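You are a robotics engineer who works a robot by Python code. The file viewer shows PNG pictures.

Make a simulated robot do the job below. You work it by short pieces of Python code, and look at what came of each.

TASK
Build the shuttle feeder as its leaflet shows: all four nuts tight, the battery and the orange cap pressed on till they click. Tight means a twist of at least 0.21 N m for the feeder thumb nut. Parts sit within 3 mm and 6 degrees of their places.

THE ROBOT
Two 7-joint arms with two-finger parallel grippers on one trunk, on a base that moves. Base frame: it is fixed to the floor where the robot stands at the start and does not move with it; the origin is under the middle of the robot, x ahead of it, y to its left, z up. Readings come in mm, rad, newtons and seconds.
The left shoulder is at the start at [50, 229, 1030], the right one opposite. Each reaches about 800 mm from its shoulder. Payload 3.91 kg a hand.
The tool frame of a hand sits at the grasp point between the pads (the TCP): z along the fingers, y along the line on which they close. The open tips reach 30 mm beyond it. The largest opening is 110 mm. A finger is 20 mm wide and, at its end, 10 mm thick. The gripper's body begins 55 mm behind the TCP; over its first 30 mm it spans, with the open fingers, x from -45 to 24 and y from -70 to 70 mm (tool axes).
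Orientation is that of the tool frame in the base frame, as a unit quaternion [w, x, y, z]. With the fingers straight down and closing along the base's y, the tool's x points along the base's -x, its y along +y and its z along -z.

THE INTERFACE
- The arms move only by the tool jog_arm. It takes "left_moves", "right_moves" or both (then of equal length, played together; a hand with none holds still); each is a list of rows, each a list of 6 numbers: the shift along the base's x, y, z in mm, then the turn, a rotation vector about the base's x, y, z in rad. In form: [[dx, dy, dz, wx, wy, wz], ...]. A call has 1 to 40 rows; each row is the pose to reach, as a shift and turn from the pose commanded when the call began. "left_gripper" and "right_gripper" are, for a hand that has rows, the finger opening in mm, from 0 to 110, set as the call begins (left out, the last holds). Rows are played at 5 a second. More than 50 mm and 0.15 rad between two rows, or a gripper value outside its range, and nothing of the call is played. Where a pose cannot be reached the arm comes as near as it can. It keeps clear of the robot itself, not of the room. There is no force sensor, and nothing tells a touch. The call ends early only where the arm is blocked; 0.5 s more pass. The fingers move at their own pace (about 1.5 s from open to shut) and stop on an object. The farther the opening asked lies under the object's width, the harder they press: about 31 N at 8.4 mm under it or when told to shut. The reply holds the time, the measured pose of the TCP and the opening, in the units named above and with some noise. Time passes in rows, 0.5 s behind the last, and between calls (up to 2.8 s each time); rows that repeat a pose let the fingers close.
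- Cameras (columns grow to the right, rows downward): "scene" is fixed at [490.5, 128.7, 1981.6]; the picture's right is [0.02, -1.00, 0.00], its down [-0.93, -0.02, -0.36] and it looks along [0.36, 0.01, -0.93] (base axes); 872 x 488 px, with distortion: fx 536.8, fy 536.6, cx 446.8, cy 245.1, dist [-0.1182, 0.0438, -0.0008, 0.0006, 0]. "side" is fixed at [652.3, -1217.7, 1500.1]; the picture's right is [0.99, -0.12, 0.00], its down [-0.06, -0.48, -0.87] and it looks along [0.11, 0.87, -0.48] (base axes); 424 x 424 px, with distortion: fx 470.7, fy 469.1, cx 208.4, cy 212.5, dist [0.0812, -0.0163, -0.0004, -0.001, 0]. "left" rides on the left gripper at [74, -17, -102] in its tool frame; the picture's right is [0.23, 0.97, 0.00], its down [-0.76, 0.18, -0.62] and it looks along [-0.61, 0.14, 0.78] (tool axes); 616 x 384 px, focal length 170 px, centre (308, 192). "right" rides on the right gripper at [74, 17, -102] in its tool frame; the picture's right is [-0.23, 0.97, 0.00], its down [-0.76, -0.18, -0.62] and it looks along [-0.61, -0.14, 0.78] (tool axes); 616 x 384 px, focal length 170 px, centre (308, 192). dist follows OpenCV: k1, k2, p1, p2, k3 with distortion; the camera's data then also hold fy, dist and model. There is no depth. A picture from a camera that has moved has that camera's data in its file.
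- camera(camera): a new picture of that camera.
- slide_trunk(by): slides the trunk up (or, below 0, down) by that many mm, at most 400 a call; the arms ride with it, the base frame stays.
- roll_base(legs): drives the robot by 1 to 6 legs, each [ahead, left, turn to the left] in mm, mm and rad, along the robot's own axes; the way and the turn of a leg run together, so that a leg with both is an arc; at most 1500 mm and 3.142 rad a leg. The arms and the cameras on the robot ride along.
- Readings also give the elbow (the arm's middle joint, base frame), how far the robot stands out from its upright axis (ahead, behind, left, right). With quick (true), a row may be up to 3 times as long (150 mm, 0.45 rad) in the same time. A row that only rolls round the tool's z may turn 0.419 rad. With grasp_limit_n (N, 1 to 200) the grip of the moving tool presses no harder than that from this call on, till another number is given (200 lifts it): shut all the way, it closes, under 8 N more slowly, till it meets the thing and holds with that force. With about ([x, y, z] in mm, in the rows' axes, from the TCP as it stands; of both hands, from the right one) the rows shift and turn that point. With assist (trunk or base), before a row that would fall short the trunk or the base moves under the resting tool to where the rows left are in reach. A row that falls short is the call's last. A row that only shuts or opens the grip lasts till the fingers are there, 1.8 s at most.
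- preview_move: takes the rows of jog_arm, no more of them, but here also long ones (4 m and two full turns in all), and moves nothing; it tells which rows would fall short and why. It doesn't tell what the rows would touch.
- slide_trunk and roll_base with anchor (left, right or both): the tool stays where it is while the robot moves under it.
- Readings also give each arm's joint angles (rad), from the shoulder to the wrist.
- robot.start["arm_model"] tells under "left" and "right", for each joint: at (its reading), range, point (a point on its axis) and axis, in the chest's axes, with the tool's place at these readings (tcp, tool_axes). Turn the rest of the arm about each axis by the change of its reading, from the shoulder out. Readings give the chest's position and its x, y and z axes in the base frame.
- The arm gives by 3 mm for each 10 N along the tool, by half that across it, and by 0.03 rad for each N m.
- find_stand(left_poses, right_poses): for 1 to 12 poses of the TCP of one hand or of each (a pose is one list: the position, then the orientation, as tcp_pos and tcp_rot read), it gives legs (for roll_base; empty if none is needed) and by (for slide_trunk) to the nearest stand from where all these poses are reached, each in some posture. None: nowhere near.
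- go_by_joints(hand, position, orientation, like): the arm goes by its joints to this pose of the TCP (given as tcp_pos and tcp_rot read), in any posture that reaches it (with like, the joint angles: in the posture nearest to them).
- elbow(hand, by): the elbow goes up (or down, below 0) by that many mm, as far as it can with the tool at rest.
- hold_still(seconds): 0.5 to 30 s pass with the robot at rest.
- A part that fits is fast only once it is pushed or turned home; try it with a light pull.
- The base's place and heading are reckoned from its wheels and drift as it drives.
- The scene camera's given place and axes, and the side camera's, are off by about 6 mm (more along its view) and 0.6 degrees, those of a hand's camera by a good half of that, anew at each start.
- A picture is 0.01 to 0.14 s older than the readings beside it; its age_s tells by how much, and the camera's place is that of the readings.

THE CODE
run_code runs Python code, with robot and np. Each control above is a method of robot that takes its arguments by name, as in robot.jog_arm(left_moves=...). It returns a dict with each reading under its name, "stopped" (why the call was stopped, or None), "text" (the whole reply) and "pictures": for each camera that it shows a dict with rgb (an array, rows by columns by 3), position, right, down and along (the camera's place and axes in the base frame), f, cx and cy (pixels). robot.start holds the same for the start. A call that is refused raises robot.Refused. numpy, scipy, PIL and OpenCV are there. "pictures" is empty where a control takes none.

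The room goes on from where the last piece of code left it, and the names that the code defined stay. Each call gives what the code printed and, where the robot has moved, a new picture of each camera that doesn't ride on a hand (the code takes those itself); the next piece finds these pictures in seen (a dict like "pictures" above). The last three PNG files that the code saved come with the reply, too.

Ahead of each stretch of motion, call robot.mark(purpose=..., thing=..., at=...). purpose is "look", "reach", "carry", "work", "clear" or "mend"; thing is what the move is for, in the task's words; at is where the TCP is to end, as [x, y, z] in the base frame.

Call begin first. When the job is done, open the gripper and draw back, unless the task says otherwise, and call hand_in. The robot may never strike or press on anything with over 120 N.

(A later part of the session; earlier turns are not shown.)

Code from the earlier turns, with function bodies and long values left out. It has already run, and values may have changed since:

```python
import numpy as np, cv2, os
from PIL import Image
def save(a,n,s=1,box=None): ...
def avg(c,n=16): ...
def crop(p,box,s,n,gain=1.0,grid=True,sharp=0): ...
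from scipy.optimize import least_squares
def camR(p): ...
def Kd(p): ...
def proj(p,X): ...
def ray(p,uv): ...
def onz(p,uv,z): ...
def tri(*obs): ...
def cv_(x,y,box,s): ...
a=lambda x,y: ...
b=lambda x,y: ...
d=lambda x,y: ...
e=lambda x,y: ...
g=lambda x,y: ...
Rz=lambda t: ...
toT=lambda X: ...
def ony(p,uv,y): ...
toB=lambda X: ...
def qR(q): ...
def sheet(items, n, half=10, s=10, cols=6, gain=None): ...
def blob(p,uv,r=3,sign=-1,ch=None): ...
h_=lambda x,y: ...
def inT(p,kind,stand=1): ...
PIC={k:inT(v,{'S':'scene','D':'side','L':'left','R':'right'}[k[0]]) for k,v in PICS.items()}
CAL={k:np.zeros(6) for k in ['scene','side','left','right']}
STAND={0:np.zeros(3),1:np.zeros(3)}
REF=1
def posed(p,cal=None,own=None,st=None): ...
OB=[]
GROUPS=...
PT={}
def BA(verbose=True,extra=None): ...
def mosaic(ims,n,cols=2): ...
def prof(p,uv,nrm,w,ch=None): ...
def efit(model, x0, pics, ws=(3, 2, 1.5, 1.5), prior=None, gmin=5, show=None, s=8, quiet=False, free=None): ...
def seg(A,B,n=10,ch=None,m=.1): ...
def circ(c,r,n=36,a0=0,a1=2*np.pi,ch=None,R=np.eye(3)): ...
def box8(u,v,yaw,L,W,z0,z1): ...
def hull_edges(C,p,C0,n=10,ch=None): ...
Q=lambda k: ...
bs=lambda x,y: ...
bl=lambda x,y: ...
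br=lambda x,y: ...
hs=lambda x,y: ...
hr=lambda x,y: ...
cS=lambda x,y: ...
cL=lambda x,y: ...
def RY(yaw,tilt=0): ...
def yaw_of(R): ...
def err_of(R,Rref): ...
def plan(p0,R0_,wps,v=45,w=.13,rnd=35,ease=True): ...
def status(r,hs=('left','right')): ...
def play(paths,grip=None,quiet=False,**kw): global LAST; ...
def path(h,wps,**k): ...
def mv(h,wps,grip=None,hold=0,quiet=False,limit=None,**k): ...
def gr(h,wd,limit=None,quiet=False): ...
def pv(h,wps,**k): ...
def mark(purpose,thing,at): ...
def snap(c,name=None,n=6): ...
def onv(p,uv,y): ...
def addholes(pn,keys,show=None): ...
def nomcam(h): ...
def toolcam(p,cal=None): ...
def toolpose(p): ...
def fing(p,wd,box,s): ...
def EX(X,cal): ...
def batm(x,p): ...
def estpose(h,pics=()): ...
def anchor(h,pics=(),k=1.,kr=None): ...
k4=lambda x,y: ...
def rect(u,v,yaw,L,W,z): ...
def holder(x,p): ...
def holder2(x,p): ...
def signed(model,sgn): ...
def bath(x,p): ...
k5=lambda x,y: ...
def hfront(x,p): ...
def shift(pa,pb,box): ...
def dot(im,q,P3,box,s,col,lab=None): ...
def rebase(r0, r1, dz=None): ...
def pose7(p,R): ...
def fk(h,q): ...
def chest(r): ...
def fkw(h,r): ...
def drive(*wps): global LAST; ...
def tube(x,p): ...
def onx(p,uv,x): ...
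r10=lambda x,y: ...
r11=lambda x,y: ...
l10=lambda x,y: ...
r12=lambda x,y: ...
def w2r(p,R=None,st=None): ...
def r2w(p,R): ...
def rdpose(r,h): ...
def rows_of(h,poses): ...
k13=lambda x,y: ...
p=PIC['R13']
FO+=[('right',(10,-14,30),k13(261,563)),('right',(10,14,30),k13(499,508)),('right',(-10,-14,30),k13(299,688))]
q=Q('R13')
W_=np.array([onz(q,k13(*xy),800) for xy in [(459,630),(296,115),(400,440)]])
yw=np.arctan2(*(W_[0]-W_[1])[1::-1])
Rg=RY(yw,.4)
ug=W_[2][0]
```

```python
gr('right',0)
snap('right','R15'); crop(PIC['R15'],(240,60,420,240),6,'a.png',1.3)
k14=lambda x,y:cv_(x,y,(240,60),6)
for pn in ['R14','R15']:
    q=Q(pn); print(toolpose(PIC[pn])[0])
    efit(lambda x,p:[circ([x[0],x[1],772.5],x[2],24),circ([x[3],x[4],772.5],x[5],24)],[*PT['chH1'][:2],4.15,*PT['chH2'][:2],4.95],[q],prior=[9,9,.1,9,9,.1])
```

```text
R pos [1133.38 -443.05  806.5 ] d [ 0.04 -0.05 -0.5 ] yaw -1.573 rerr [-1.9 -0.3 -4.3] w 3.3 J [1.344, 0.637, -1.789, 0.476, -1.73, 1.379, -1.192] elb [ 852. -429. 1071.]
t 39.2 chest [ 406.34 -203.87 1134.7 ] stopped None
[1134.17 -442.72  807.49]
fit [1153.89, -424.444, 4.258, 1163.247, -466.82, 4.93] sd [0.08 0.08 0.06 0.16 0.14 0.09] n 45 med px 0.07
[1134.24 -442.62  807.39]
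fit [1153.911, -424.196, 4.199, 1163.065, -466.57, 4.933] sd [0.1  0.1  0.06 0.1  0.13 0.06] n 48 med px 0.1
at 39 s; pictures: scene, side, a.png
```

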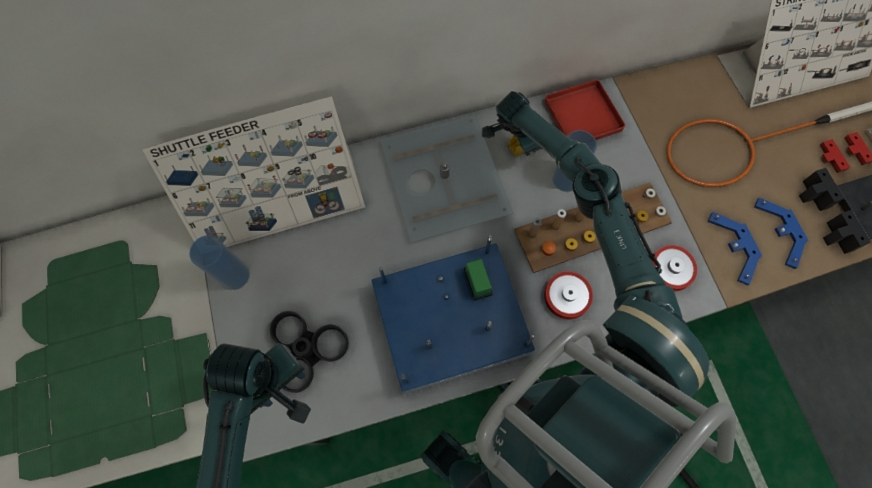

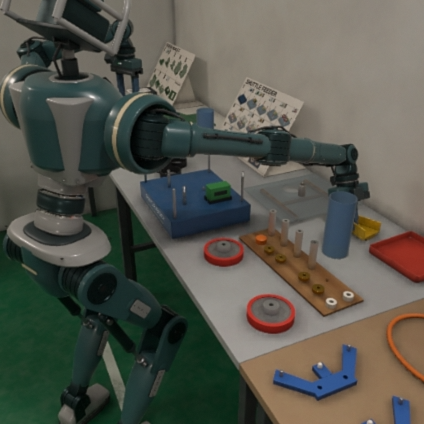

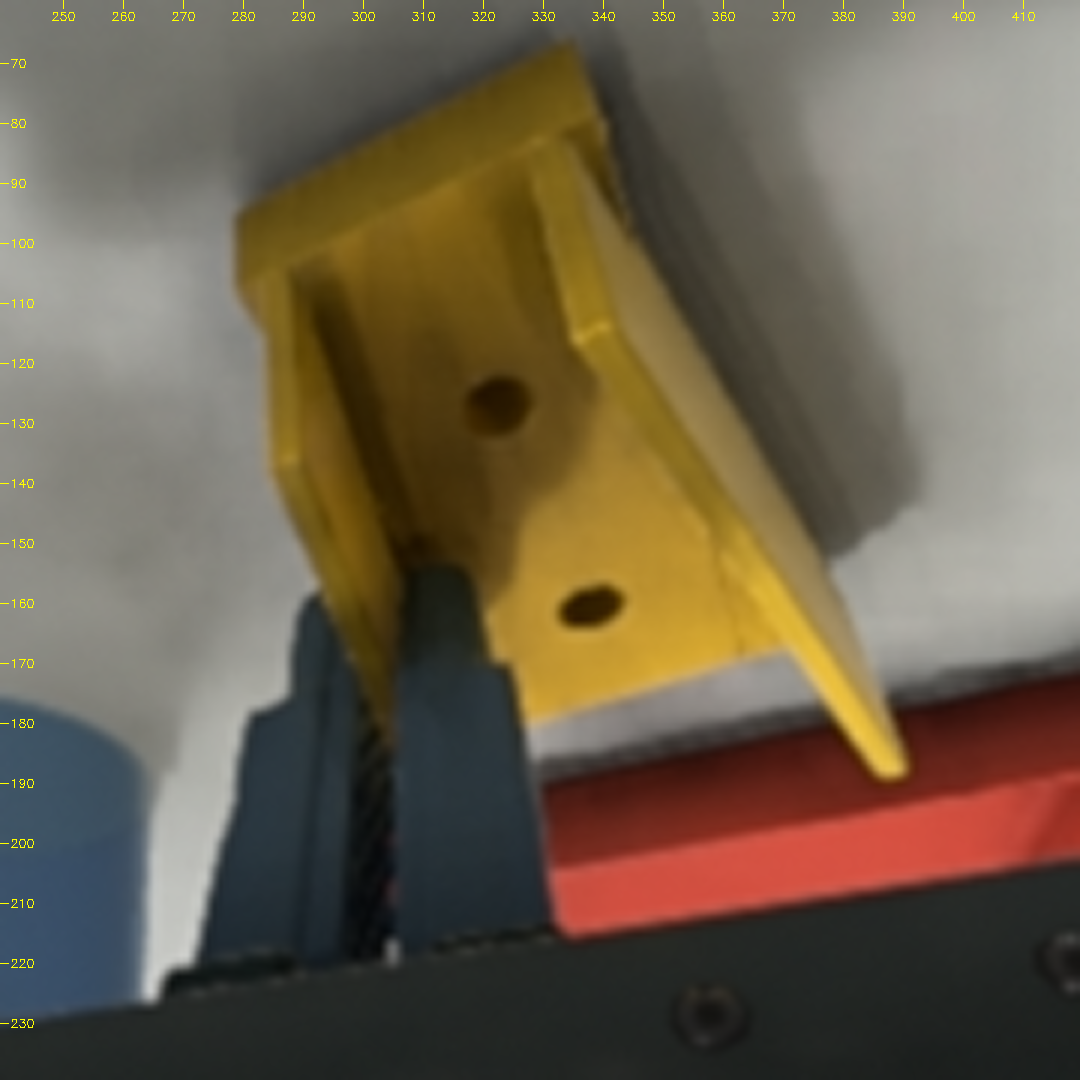

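```python
tp,tR=toolpose(PIC['R15'])
cH1=tR.T@(np.array([1153.911,-424.196,772.5])-tp); cH2=tR.T@(np.array([1163.065,-466.57,772.5])-tp); cUP=tR.T@[0,0,1.]
def frame(ax,up):
    up=up/np.linalg.norm(up); ax=ax-up*(ax@up); ax=ax/np.linalg.norm(ax); return np.c_[ax,np.cross(up,ax),up]
def chute_goal(pF,pB,zfloor):
    R=frame(np.array(pB)-pF,np.array([0,0,1.]))@frame(cH2-cH1,cUP).T
    m=(np.array(pF)+pB)/2; m[2]=zfloor; return m-R@(cH1+cH2)/2,R
gp,gR=chute_goal(PT['pinF'],PT['pinB'],834.5); print(gp,yaw_of(gR))
mark('carry','chute',gp)
mv('right',[([1128,-425,900],None,35),([1060,-300,995],RY(-1.1,.4)),([930,-160,995],RY(-.35,.4)),(gp+[45,0,95],gR)],rnd=60)
snap('right','R16')
crop(PIC['R16'],(0,0,616,260),2.4,'a.png',1.5)
```

```text
[ 822.3  -137.76  869.39] -0.21303349405389024
R pos [ 870.09 -136.89  962.9 ] d [ 2.79  0.87 -1.49] yaw -0.217 rerr [-0.7 -2.2 -3.5] w 3.3 J [1.747, 0.59, -1.756, 2.002, -1.827, 1.628, -1.065] elb [ 858. -416. 1175.]
t 42.8 chest [ 406.25 -205.11 1133.6 ] stopped None
at 43 s; pictures: scene, side, a.png
```

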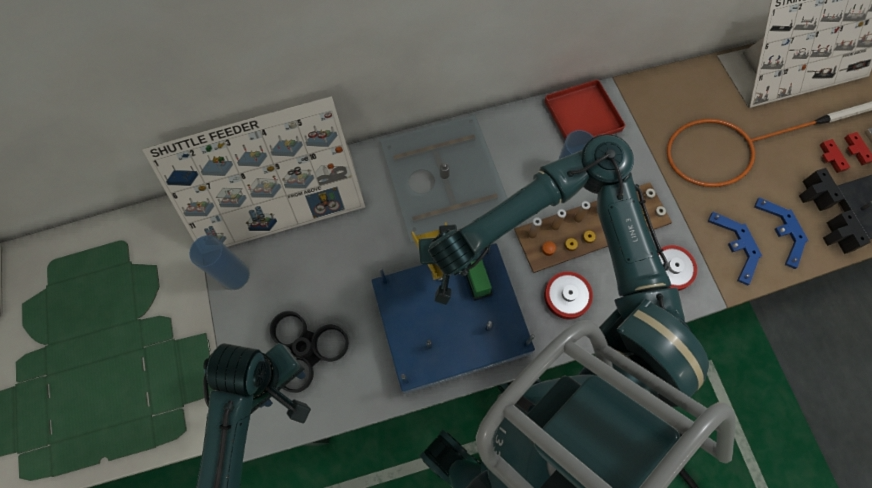

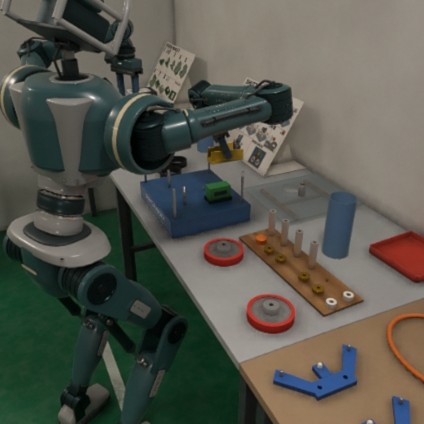

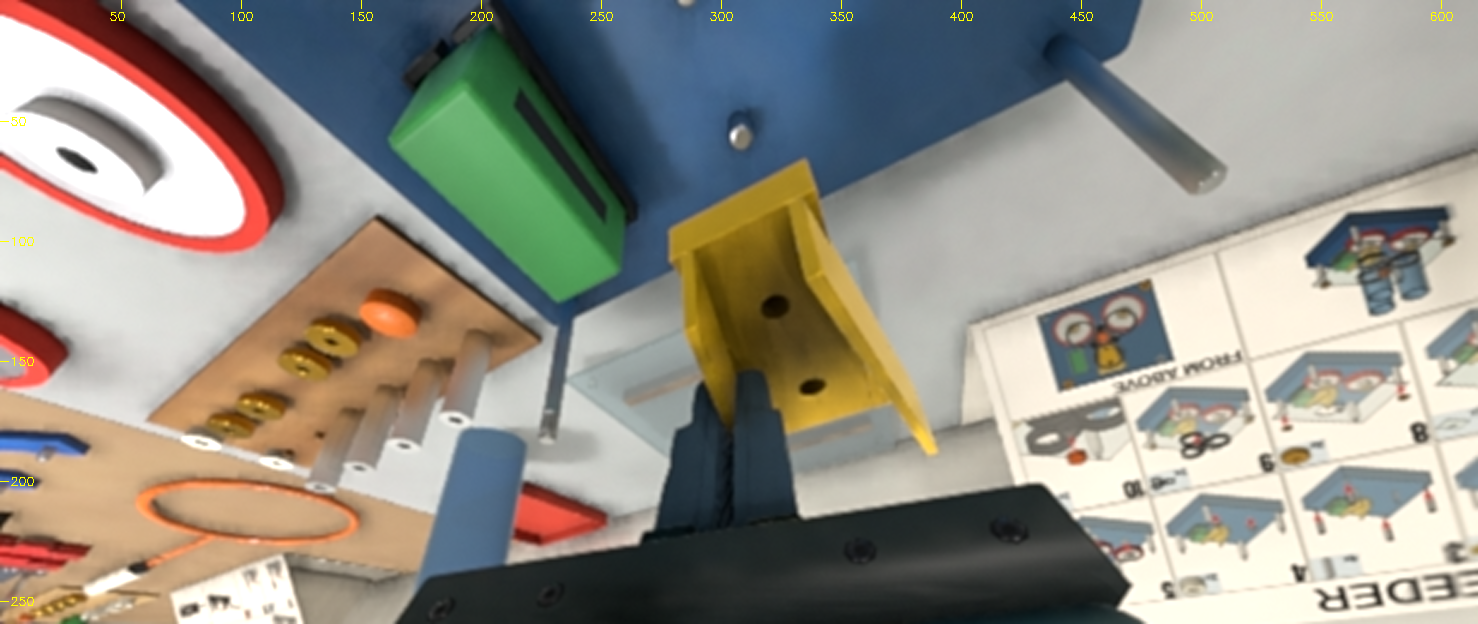

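```python
crop(PIC['R16'],(400,60,616,260),6,None,1.2,grid=False,sharp=.6)
Image.fromarray(crop(PIC['R16'],(400,60,616,260),6,None,1.2,grid=False,sharp=.6)[::-1,::-1]).save('c.png')
def handmask(p,held=None):
    q=toolcam(p); m=np.ones(p['rgb'].shape[:2],np.uint8); wd=p['rd'][p['kind']+'_width'] if 'rd' in p else 110
    def fill(P3): cv2.fillConvexPoly(m,cv2.convexHull(np.clip(proj(q,P3),-3000,3000).round().astype(np.int32)),0)
    fill([[x,y,z] for x in(24,-45) for y in(-54,54) for z in(-55,-75)]); fill([[x,y,z] for x in(24,-45) for y in(-54,54) for z in(-70,-110)])
    for sy in(-1,1):
        fill([[x,sy*(wd/2+t),z] for x in(-10,10) for t in(0,10) for z in(30,0)]); fill([[x,sy*(wd/2+t),z] for x in(-11,11) for t in(0,19) for z in(8,-58)])
    if held is not None: fill(held)
    m[255:]=0
    return cv2.erode(m,np.ones((7,7),np.uint8))
def cyl(c,r,z0,z1,p,n=8,ch=None,sides=(-1,1)):
    d_=p['position'][:2]-c[:2]; a0=np.arctan2(d_[1],d_[0]); da=np.arccos(min(.999,r/np.linalg.norm(d_))); o=[]
    for sg in sides:
        e_=np.array(c[:2])+r*np.array([np.cos(a0+sg*da),np.sin(a0+sg*da)]); o.append(seg(np.r_[e_,z0],np.r_[e_,z1],n,ch,.03))
    return o
def arc(c,r,z,p,near=True,n=8,f=.85,ch=None):
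    d_=p['position'][:2]-c[:2]; a0=np.arctan2(d_[1],d_[0]); da=np.arccos(min(.999,r/np.linalg.norm(d_)))
    if near: return circ([c[0],c[1],z],r,n,a0-f*da,a0+f*da,ch)
    return circ([c[0],c[1],z],r,n,a0+np.pi-f*(np.pi-da),a0+np.pi+f*(np.pi-da),ch)
BN=['u','v','yaw','L','W','z','bx','by','fx','fy','pr','pz','ax','ay','ar','az','p1','p2','pinz','bu','bv','bz']
BM=dict(zip(BN,[770.3,-115,-.002,256,297,819.2,112,119.5,-114,133.5,4,915,-56,66,5,868,37.7,82,831.7,52,-77.5,868.5]))
def loc(B,x,y): return np.array([B['u'],B['v']])+(Rz(B['yaw'])@[x,y,0])[:2]
def posts(B): return {'BL':loc(B,B['bx'],B['by']),'BR':loc(B,B['bx'],-B['by']),'FL':loc(B,B['fx'],B['fy']),'FR':loc(B,B['fx'],-B['fy']),'AL':loc(B,B['ax'],B['ay']),'AR':loc(B,B['ax'],-B['ay']),'pF':loc(B,B['p1'],0),'pB':loc(B,B['p2'],0)}
def basemodel(B,p,use):
    o=[]; PS=posts(B); C=box8(B['u'],B['v'],B['yaw'],B['L'],B['W'],B['z']-62,B['z']); cam=p['pos0']
    if 'edges' in use:
        for i,vis in enumerate([cam[1]>33,cam[0]<642,cam[1]<-264,cam[0]>898]):
            k=0 if vis else 4; s_=seg(C[k+i],C[k+(i+1)%4],24,None,.04)
            if not vis: o.append(s_)
    for k in('BL','BR','FL','FR'):
        if k in use: o+=cyl(PS[k],B['pr'],B['z']+8,B['pz']-6,p,10)
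    for k in('AL','AR'):
        if k in use: o+=cyl(PS[k],B['ar'],B['z']+3,B['z']+42,p,8)
    for k,r_ in(('pF',3.2),('pB',4.0)):
        if k in use: o.append(circ(np.r_[PS[k],B['pinz']],r_,12))
    if 'bat' in use:
        c=loc(B,B['bu'],B['bv']); Cb=box8(c[0],c[1],B['yaw'],68.3,35.6,835,B['bz']); C0=box8(822,-192.5,0,68.3,35.6,835,868.5)
        hh=cv2.convexHull(proj(posed(p),C0).astype(np.float32),returnPoints=False).ravel()
        for i in range(len(hh)):
            i0,i1=hh[i],hh[(i+1)%len(hh)]
            if i0>=4 or i1>=4: o.append(seg(Cb[i0],Cb[i1],8,None,.15))
    return o
def overlay(p,pieces,box=(0,0,616,260),s=2.4,gain=1.5):
    im=crop(p,box,s,None,gain)
    for P3,_,_ in pieces:
        for q in proj(p,P3):
            if np.all(np.abs(q)<2000): cv2.circle(im,(int((q[0]-box[0]+.5)*s),int((q[1]-box[1]+.5)*s)),1,(255,0,255),-1)
    return im
ALLU=['edges','BL','BR','FL','FR','AL','AR','pF','pB','bat']
Image.fromarray(overlay(Q('R16'),basemodel(BM,Q('R16'),ALLU))).save('a.png')
Image.fromarray(overlay(Q('L4'),basemodel(BM,Q('L4'),ALLU))).save('b.png')
```

```text
at 43 s; pictures: c.png, a.png, b.png
```

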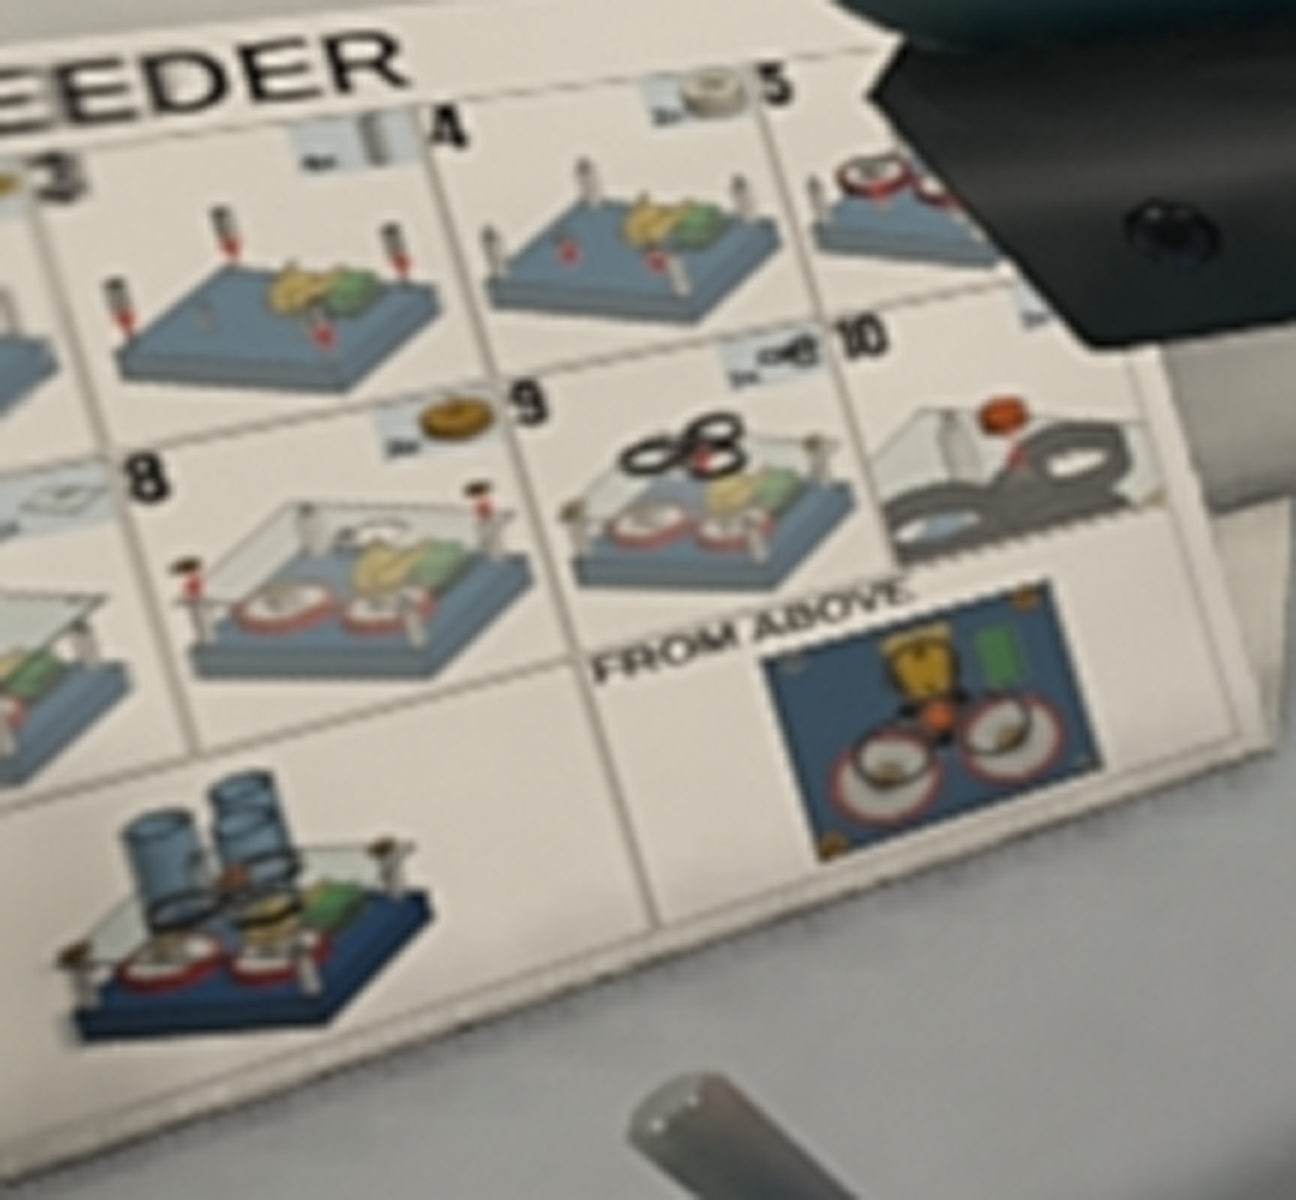

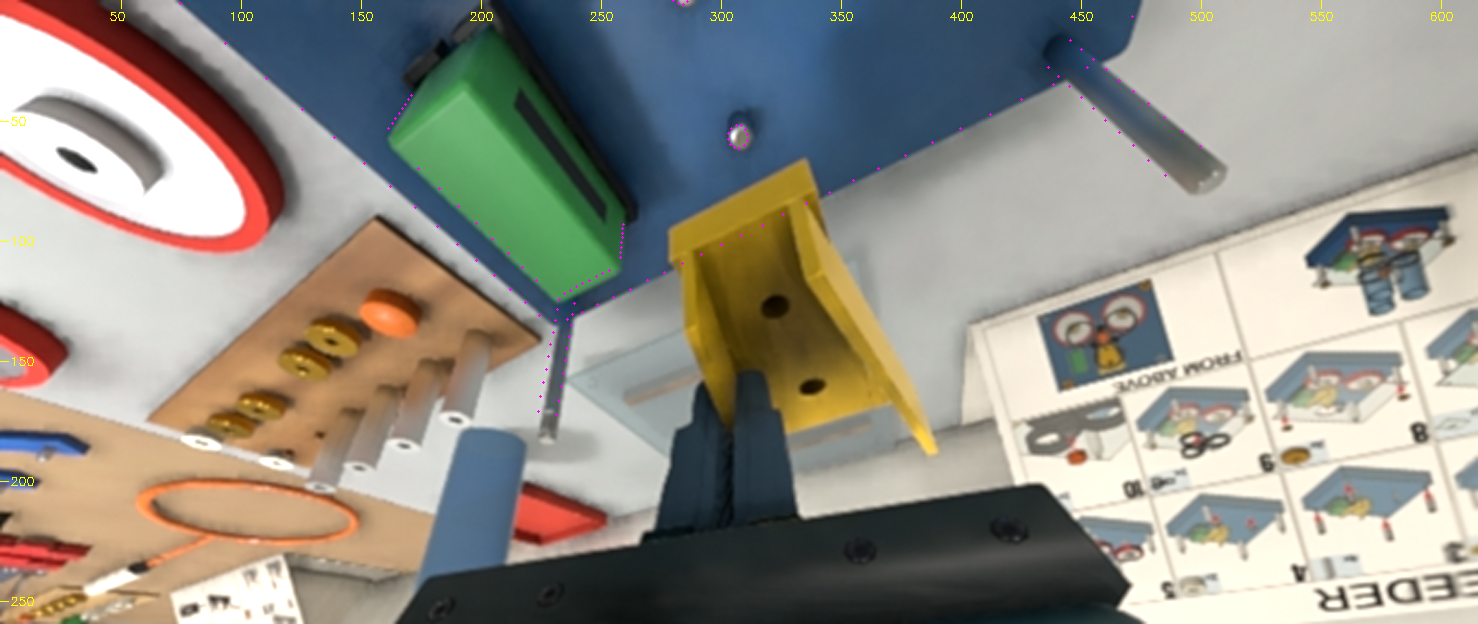

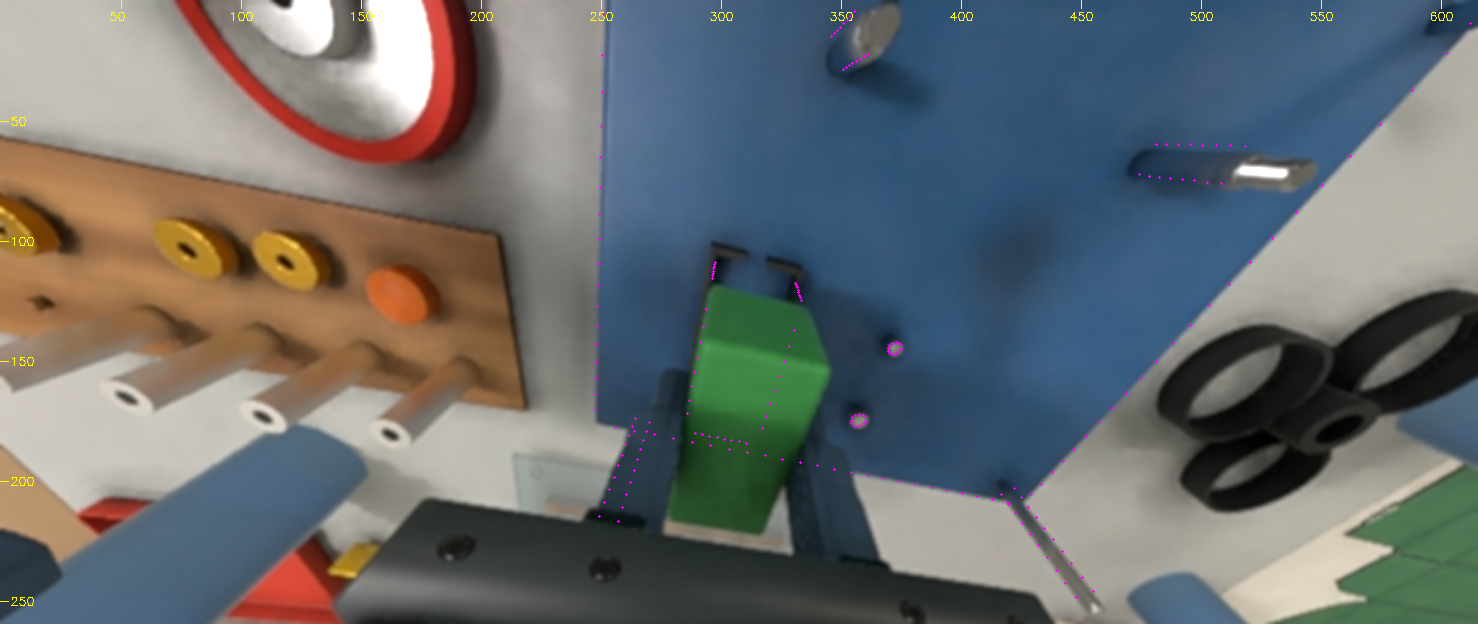

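```python
USE={}
def useit(pn,use,held=None):
    USE[pn]=use; p=PIC[pn]
    if p['kind'] in('left','right'): p['mask']=handmask(p,held)
def meas(p,pieces,w,gmin=5):
    l=[]
    for P3,T3,ch in pieces:
        uv=proj(p,P3); front=(P3-p['position'])@p['along']>20
        uv[~front]=-50; uv=np.clip(uv,-100,2000)
        tg=proj(p,P3+.01*T3)-proj(p,P3); tg/=np.linalg.norm(tg,axis=1)[:,None]+1e-12; nr=np.c_[tg[:,1],-tg[:,0]]
        off,gm=prof(p,uv,nr,w,ch); wt=np.clip((gm-gmin)/gmin,0,1)
        if 'mask' in p: wt=wt*p['mask'][np.clip(uv[:,1].round().astype(int),0,p['mask'].shape[0]-1),np.clip(uv[:,0].round().astype(int),0,p['mask'].shape[1]-1)]
        l.append((uv+nr*off[:,None],nr,wt))
    return [np.concatenate([q[i] for q in l]) for i in range(3)]
BMS=np.array([5,5,.02,3,3,5,3,3,3,3,.3,.01,3,3,.4,.01,3,3,2,2,2,2.]); BM0=np.array([BM[k] for k in BN])
CAMS=['scene','side','left','right']
def BA2(ws=(3,2,1.5),verbose=True):
    names=sorted({o[0] for o in OB}); pns=sorted({o[1] for o in OB}|set(USE)); hp=[p for p in pns if PIC[p]['kind'] in('left','right')]; sts=[s for s in STAND if s!=REF]
    for k in names:
        if k not in PT: PT[k]=tri(*[(posed(PIC[o[1]]),o[2]) for o in OB if o[0]==k])[0]
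    i1=24; i2=i1+3*len(sts); i3=i2+6*len(hp); i4=i3+len(BN); idx={k:i4+3*i for i,k in enumerate(names)}
    x=np.r_[np.concatenate([CAL[c] for c in CAMS]),np.concatenate([STAND[s] for s in sts]),np.concatenate([PIC[p].get('own',np.zeros(6)) for p in hp]),[BM[k] for k in BN],np.concatenate([PT[k] for k in names])]
    sc=np.r_[[10,10,14,.014,.014,.014]*2,[2.5,2.5,4,.006,.006,.006]*2,[15,15,.03]*len(sts),[.8,.8,.8,.0015,.0015,.0015]*len(hp),BMS]; mu=np.r_[np.zeros(i3),BM0]
    def cam(p,y):
        P_=PIC[p]; ci=CAMS.index(P_['kind']); ii=list(range(6*ci,6*ci+6)); own=st=None
        if p in hp:
            j=i2+6*hp.index(p); own=y[j:j+6]; ii+=list(range(j,j+6)); st=np.zeros(3)
            if P_['stand'] in sts: j=i1+3*sts.index(P_['stand']); st=y[j:j+3]; ii+=list(range(j,j+3))
        return posed(P_,y[6*ci:6*ci+6],own,st),ii
    for w in ws:
        ED={p:meas(cam(p,x)[0],basemodel(dict(zip(BN,x[i3:i4])),cam(p,x)[0],USE[p]),w) for p in USE}
        for it in range(2):
            A=np.zeros((len(x),len(x))); bb=np.zeros(len(x)); rep={}
            def add(fn,ii,rob):
                r0_=fn(x); J=np.zeros((len(r0_),len(ii)))
                for k,j in enumerate(ii):
                    y=x.copy(); y[j]+=1e-5; J[:,k]=(fn(y)-r0_)/1e-5
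                W=1/(1+(r0_/rob)**2); A[np.ix_(ii,ii)]+=J.T@(J*W[:,None]); bb[ii]+=J.T@(r0_*W); return r0_
            for p in pns:
                ob=[o for o in OB if o[1]==p]; ii=cam(p,x)[1]
                if ob:
                    jj=np.array([[idx[o[0]]+k for k in range(3)] for o in ob]); uv=np.array([o[2] for o in ob]); sg=np.array([o[3] for o in ob])[:,None]
                    add(lambda y:((proj(cam(p,y)[0],y[jj])-uv)/sg).ravel(),ii+sorted(set(jj.ravel())),2.5)
                if p in USE:
                    tu,nr,wt=ED[p]
                    def fe(y):
                        q=cam(p,y)[0]; P3=np.vstack([m[0] for m in basemodel(dict(zip(BN,y[i3:i4])),q,USE[p])]); return ((proj(q,P3)-tu)*nr).sum(1)*wt/.5
                    rr=add(fe,ii+list(range(i3,i4)),1.); rep[p]=(int((wt>.5).sum()),round(float(np.median(np.abs(rr[wt>.5])))*.5,2))
            add(lambda y:np.array(EX(None,y[:24].reshape(4,6))),list(range(12,24)),3)
            for gq in GROUPS:
                jj=[idx[k]+2 for k in gq if k in idx]
                if len(jj)>1: add(lambda y:(y[jj]-y[jj].mean())/.15,jj,100)
            A[np.arange(i4),np.arange(i4)]+=1/sc**2; bb[:i4]+=(x[:i4]-mu)/sc**2
            x=x-np.linalg.solve(A+1e-6*np.eye(len(x)),bb)
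    sd=np.sqrt(np.diag(np.linalg.inv(A+1e-6*np.eye(len(x))))); m=np.array([1,1,1,1e3,1e3,1e3])
    for i,c in enumerate(CAMS): CAL[c]=x[6*i:6*i+6]; print(c,CAL[c]*m,sd[6*i:6*i+6]*m)
    for i,c in enumerate(sts): STAND[c]=x[i1+3*i:i1+3*i+3]
    for i,p in enumerate(hp): PIC[p]['own']=x[i2+6*i:i2+6*i+6]
    BM.update(zip(BN,x[i3:i4]))
    for k,j in idx.items(): PT[k]=x[j:j+3]
    print('stand',{k:v*[1,1,1e3] for k,v in STAND.items()}); print({k:round(float(v),3) for k,v in BM.items()}); print(posts(BM))
    if verbose: print(rep); print(sd[i3:i4])
chute_hull=lambda: np.array([cH1+frame(cH2-cH1,cUP)@[x,y,z] for x,yy in((-30,22),(76,40)) for y in(-yy,yy) for z in(-16,30)])
bathull=box8(0,0,0,70,37,0,51)
useit('S0',['edges','pF','pB','BL','BR']); useit('S9',['bat']); useit('D0',['BL','BR','FR','FL','AL','AR']); useit('D9',['bat'])
useit('R1',['edges','BL','BR','pF','pB']); useit('R2',['edges','BR']); useit('L1',['edges']); useit('L0',['edges','FL','FR','AL']); useit('R0',['edges','FL'])
useit('L4',['edges','BL','AL','AR','pF','pB'],bathull); useit('L5',['edges','BL','AL','pF','pB'],bathull)
useit('L9',['edges','BL','BR','pF','pB','bat']); useit('L10',['edges','BR','pF','pB','bat']); useit('R12',['edges','BL','pB','bat']); useit('R16',['edges','BL','BR','pB','bat'],chute_hull())
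addholes('R16',['sp1','sp2','n1'])
BA2()
Image.fromarray(overlay(Q('R16'),basemodel(BM,Q('R16'),ALLU),(140,0,540,200),3.6)).save('a.png')
Image.fromarray(overlay(Q('L4'),basemodel(BM,Q('L4'),ALLU),(230,0,616,260),3.6)).save('b.png')
Image.fromarray(overlay(Q('D0'),basemodel(BM,Q('D0'),ALLU),(130,140,260,240),10)).save('c.png')
```

```text
scene [-9.04  1.22  7.53  1.83 -5.36 -6.11] [2.38 3.02 1.32 2.48 1.92 1.23]
side [ 1.59  5.54  2.33  0.58 -2.29  0.61] [3.06 3.85 2.49 2.67 2.13 2.58]
left [ 1.07 -3.1   0.45  5.68 -0.13  4.25] [0.24 0.26 0.44 1.26 1.12 1.11]
right [ 1.53 -0.49  0.89  6.42 -4.15  3.47] [0.26 0.27 0.44 1.32 1.24 1.11]
stand {0: array([ 0.41,  1.51, -2.05]), 1: array([0., 0., 0.]), 2: array([0.37, 0.5 , 0.89]), 3: array([-0.1 ,  1.09,  3.36]), 4: array([-0.19,  1.44,  5.69])}
{'u': 771.714, 'v': -114.003, 'yaw': -0.002, 'L': 257.032, 'W': 299.016, 'z': 818.314, 'bx': 112.157, 'by': 120.064, 'fx': -113.543, 'fy': 133.818, 'pr': 3.742, 'pz': 915.0, 'ax': -55.781, 'ay': 65.759, 'ar': 4.941, 'az': 868.0, 'p1': 37.082, 'p2': 81.171, 'pinz': 832.011, 'bu': 51.581, 'bv': -77.951, 'bz': 870.553}
{'BL': array([884.17,   5.78]), 'BR': array([ 883.57, -234.34]), 'FL': array([658.5,  20.1]), 'FR': array([ 657.84, -247.54]), 'AL': array([716.1 , -48.11]), 'AR': array([ 715.77, -179.62]), 'pF': array([ 808.8 , -114.09]), 'pB': array([ 852.89, -114.2 ])}
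{'D0': (108, 0.14), 'D9': (5, 0.65), 'L0': (37, 0.13), 'L1': (25, 0.12), 'L10': (90, 0.25), 'L4': (111, 0.1), 'L5': (85, 0.1), 'L9': (99, 0.21), 'R0': (37, 0.1), 'R1': (94, 0.11), 'R12': (92, 0.22), 'R16': (107, 0.15), 'R2': (23, 0.11), 'S0': (136, 0.12), 'S9': (32, 0.27)}
[0.97 0.39 0.   1.78 0.42 0.53 0.89 0.16 0.98 0.46 0.04 0.01 0.9  0.2  0.07 0.01 0.89 0.89 0.5  0.89 0.2  0.49]
at 43 s; pictures: a.png, b.png, c.png
```

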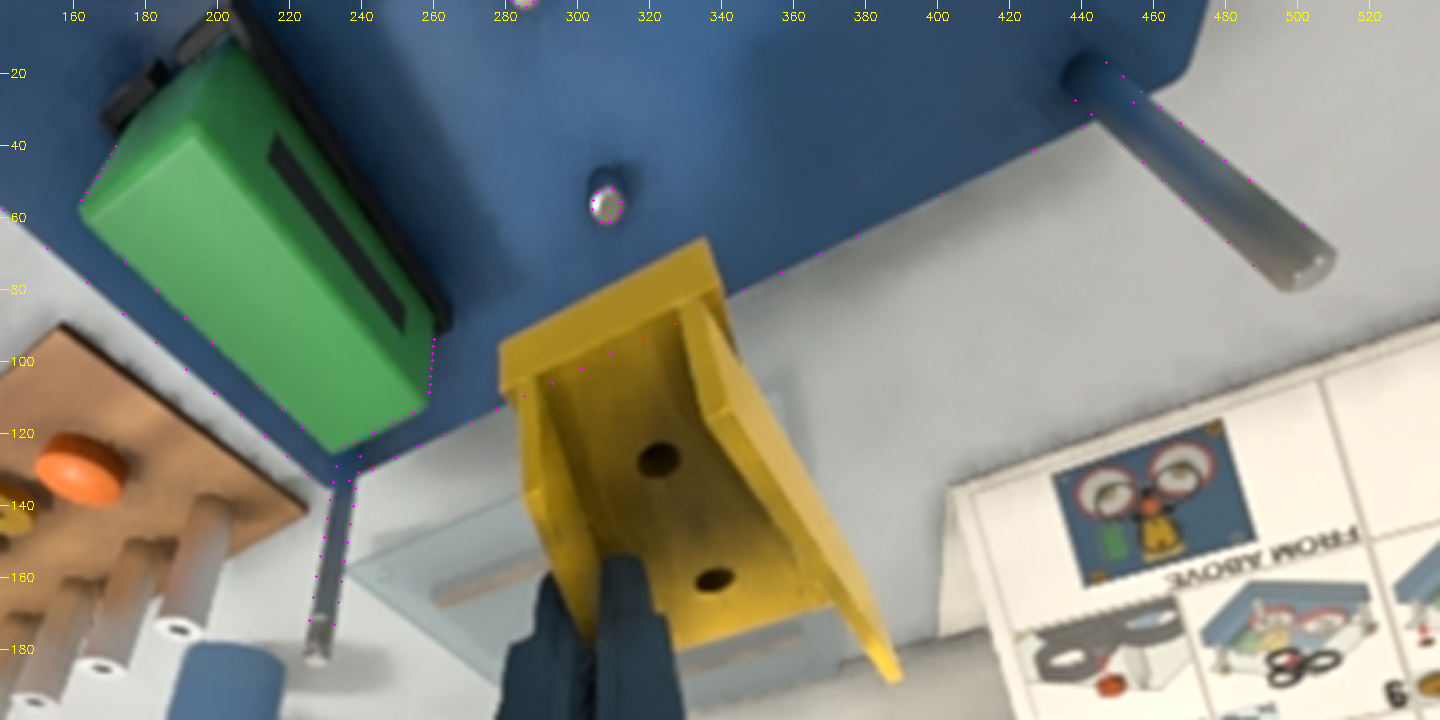

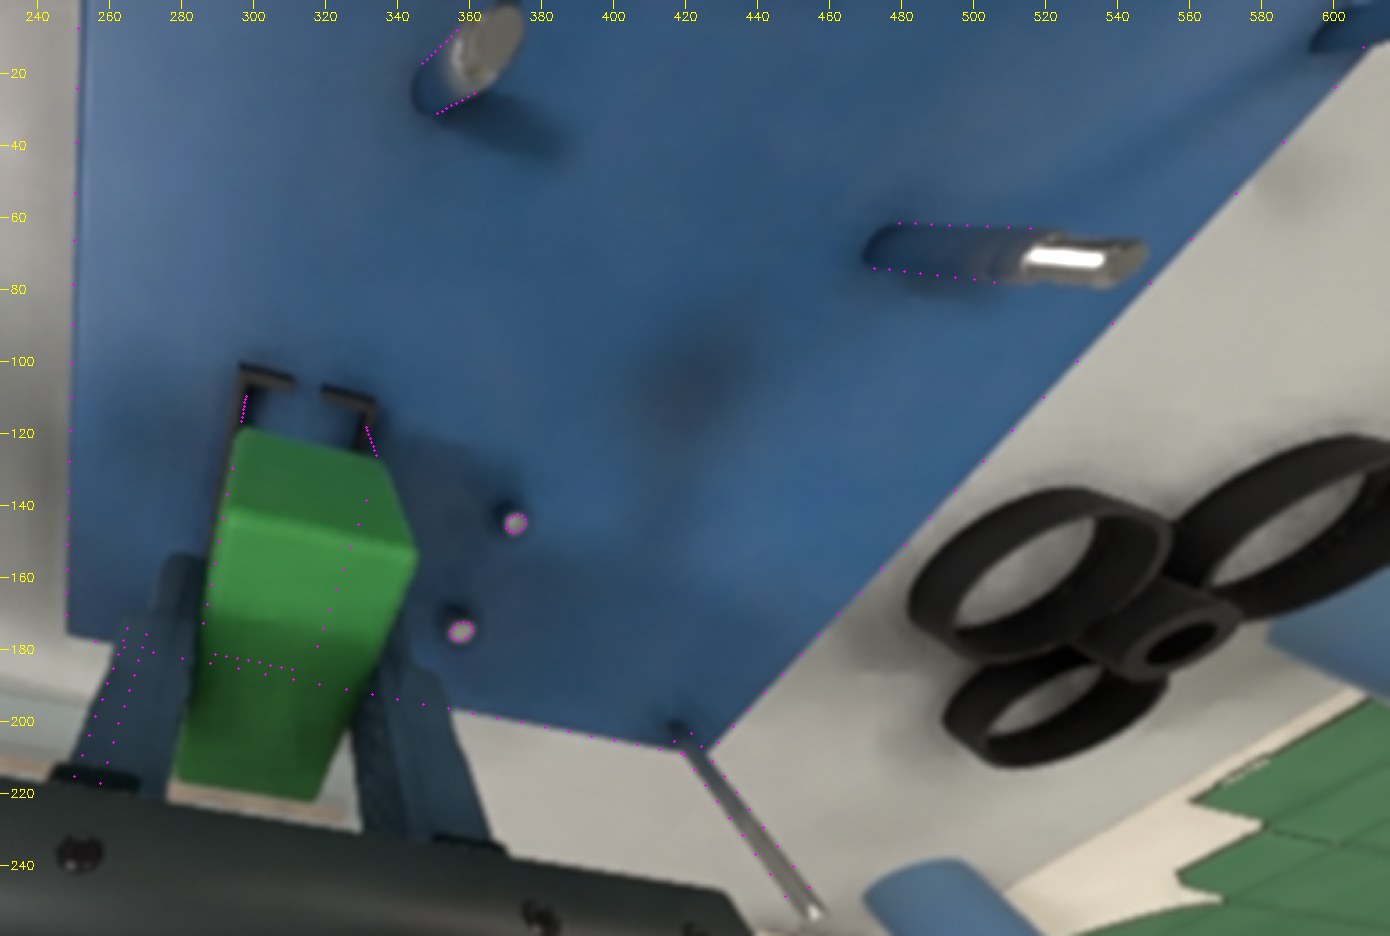

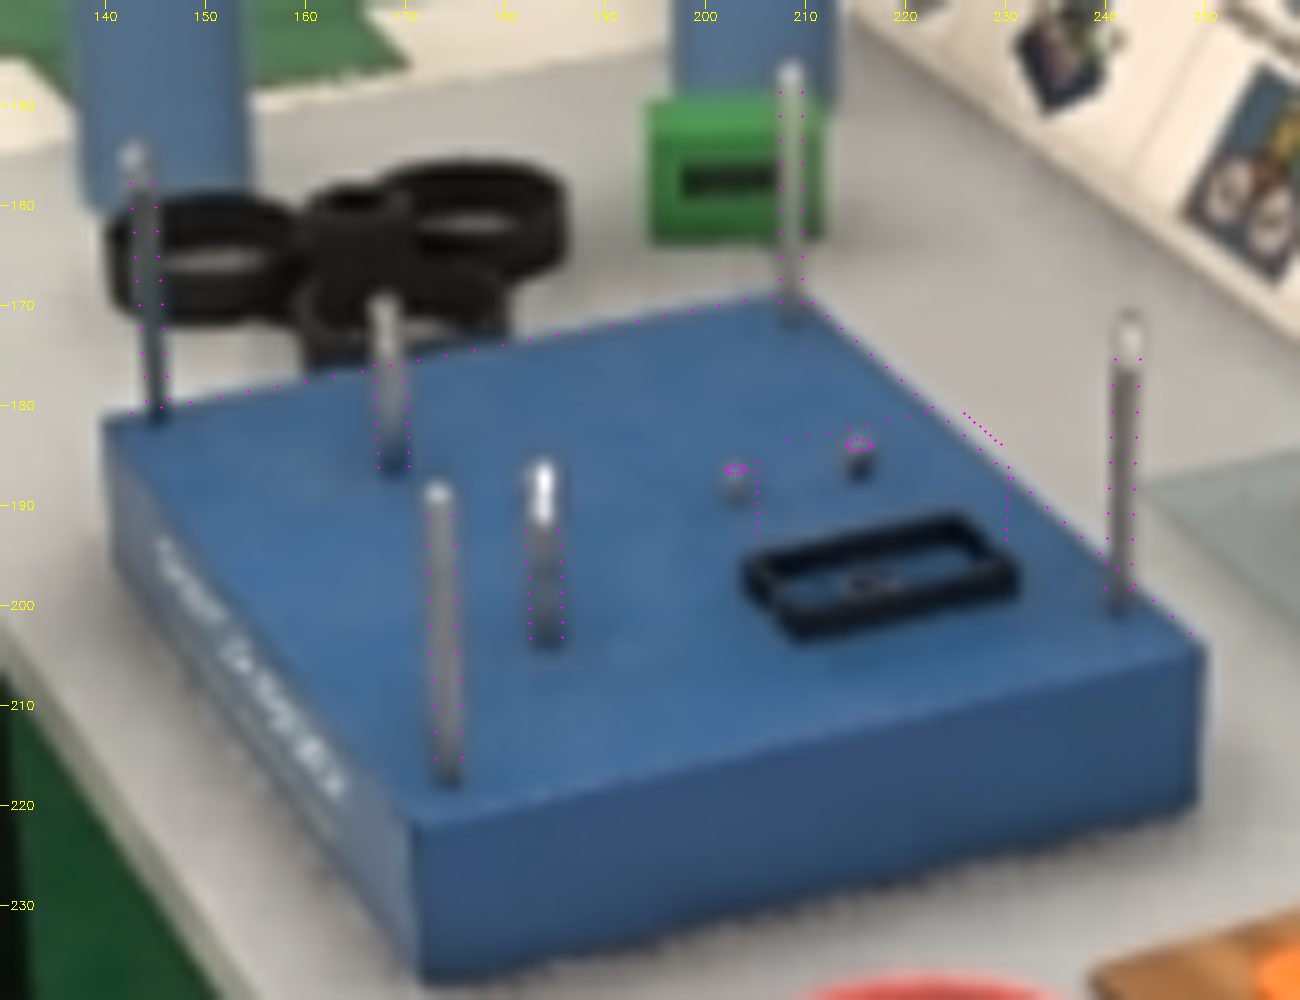

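```python
print([shift(PIC['R15'],PIC['R16'],b_) for b_ in [(312,117,334,138),(326,152,350,168),(280,100,300,125)]])
q=Q('R15')
def hm(x,p):
    dv=np.array([np.cos(x[2]),np.sin(x[2]),0])*22.; c=np.array([x[0],x[1],x[3]]); return [circ(c-dv,x[4],24),circ(c+dv,x[5],24)]
xx=efit(hm,[1159,-446,-1.353,771.5,4.2,5],[q],prior=[9,9,.1,3,.2,.2])
print(PT['chH1'],PT['chH2'])
tp,tR=toolpose(PIC['R15']); dv=np.array([np.cos(xx[2]),np.sin(xx[2]),0])*22.; c=np.array([xx[0],xx[1],xx[3]])
cH1=tR.T@(c-dv-tp); cH2=tR.T@(c+dv-tp); cUP=tR.T@[0,0,1.]
PS=posts(BM); zfl=xx[3]+62
gp,gR=chute_goal(np.r_[PS['pF'],0],np.r_[PS['pB'],0],zfl); print(gp,yaw_of(gR),zfl)
anchor('right',[PIC['R16']]*3)
mv('right',[(gp+[0,0,40],gR,30),(gp+[0,0,19],gR,15)])
snap('right','R17')
def localize(pn,use,held=None,extra=None,ws=(3,2,1.5),sig=(.8,.0015),quiet=False):
    p=PIC[pn]; p['mask']=handmask(p,held); own=np.zeros(6); sc=np.array([sig[0]]*3+[sig[1]]*3)
    def pcs(q): return basemodel(BM,q,use)+(extra(q) if extra else [])
    for w in ws:
        q=posed(p,own=own); pieces=pcs(q); tu,nr,wt=meas(q,pieces,w); P3=np.vstack([m[0] for m in pieces])
        s=least_squares(lambda o:np.r_[((proj(posed(p,own=o),P3)-tu)*nr).sum(1)*wt/.5,o/sc],own,x_scale=sc,loss='cauchy',f_scale=1.5); own=s.x
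    p['own']=own; sd=np.sqrt(np.diag(np.linalg.inv(s.jac.T@s.jac))); m=np.array([1,1,1,1e3,1e3,1e3])
    if not quiet: print('loc',pn,'own',own*m,'sd',sd*m,'n',int((wt>.5).sum()),'med',round(float(np.median(np.abs(s.fun[:-6][wt>.5])))*.5,2))
    return toolpose(p)
tp,tR=localize('R17',['edges','BL','BR','bat','AL','AR'],chute_hull())
print('holes',tp+tR@cH1,tp+tR@cH2,'pins',PS['pF'],PS['pB'],'up',tR@cUP*1e3)
Image.fromarray(overlay(Q('R17'),basemodel(BM,Q('R17'),ALLU))).save('a.png')
```

```text
[(array([0.54, 0.28], dtype=float32), 0.842), (array([-0.16, -0.26], dtype=float32), 0.881), (array([1.23, 2.23], dtype=float32), 0.921)]
fit [1159.143, -446.392, -1.359, 771.489, 4.262, 4.991] sd [0.07 0.38 0.   0.36 0.07 0.07] n 48 med px 0.09
[1154.88 -424.95  772.02] [1164.35 -467.7   772.02]
[ 822.03 -137.21  869.39] -0.21458017363381388 833.4893898372079
anchor right [ 3.55  1.03 -2.09] [-2.43 -1.1  -3.18]
R pos [ 819.31 -136.78  890.6 ] d [-2.72  0.43  2.21] yaw -0.219 rerr [-1.6  0.4 -4.7] w 3.3 J [1.609, 0.52, -1.852, 2.105, -1.983, 1.597, -0.843] elb [ 865. -394. 1139.]
t 44.3 chest [ 406.25 -205.11 1133.6 ] stopped None
loc R17 own [-0.72 -1.66 -2.13  3.61 -1.43  0.44] sd [0.22 0.41 0.19 1.26 1.52 1.13] n 76 med 0.16
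holes [ 806.58 -115.99  853.59] [ 850.58 -116.17  853.67] pins [ 808.8  -114.09] [ 852.89 -114.2 ] up [  -1.82   -1.2  1000.  ]
at 44 s; pictures: scene, side, a.png
```

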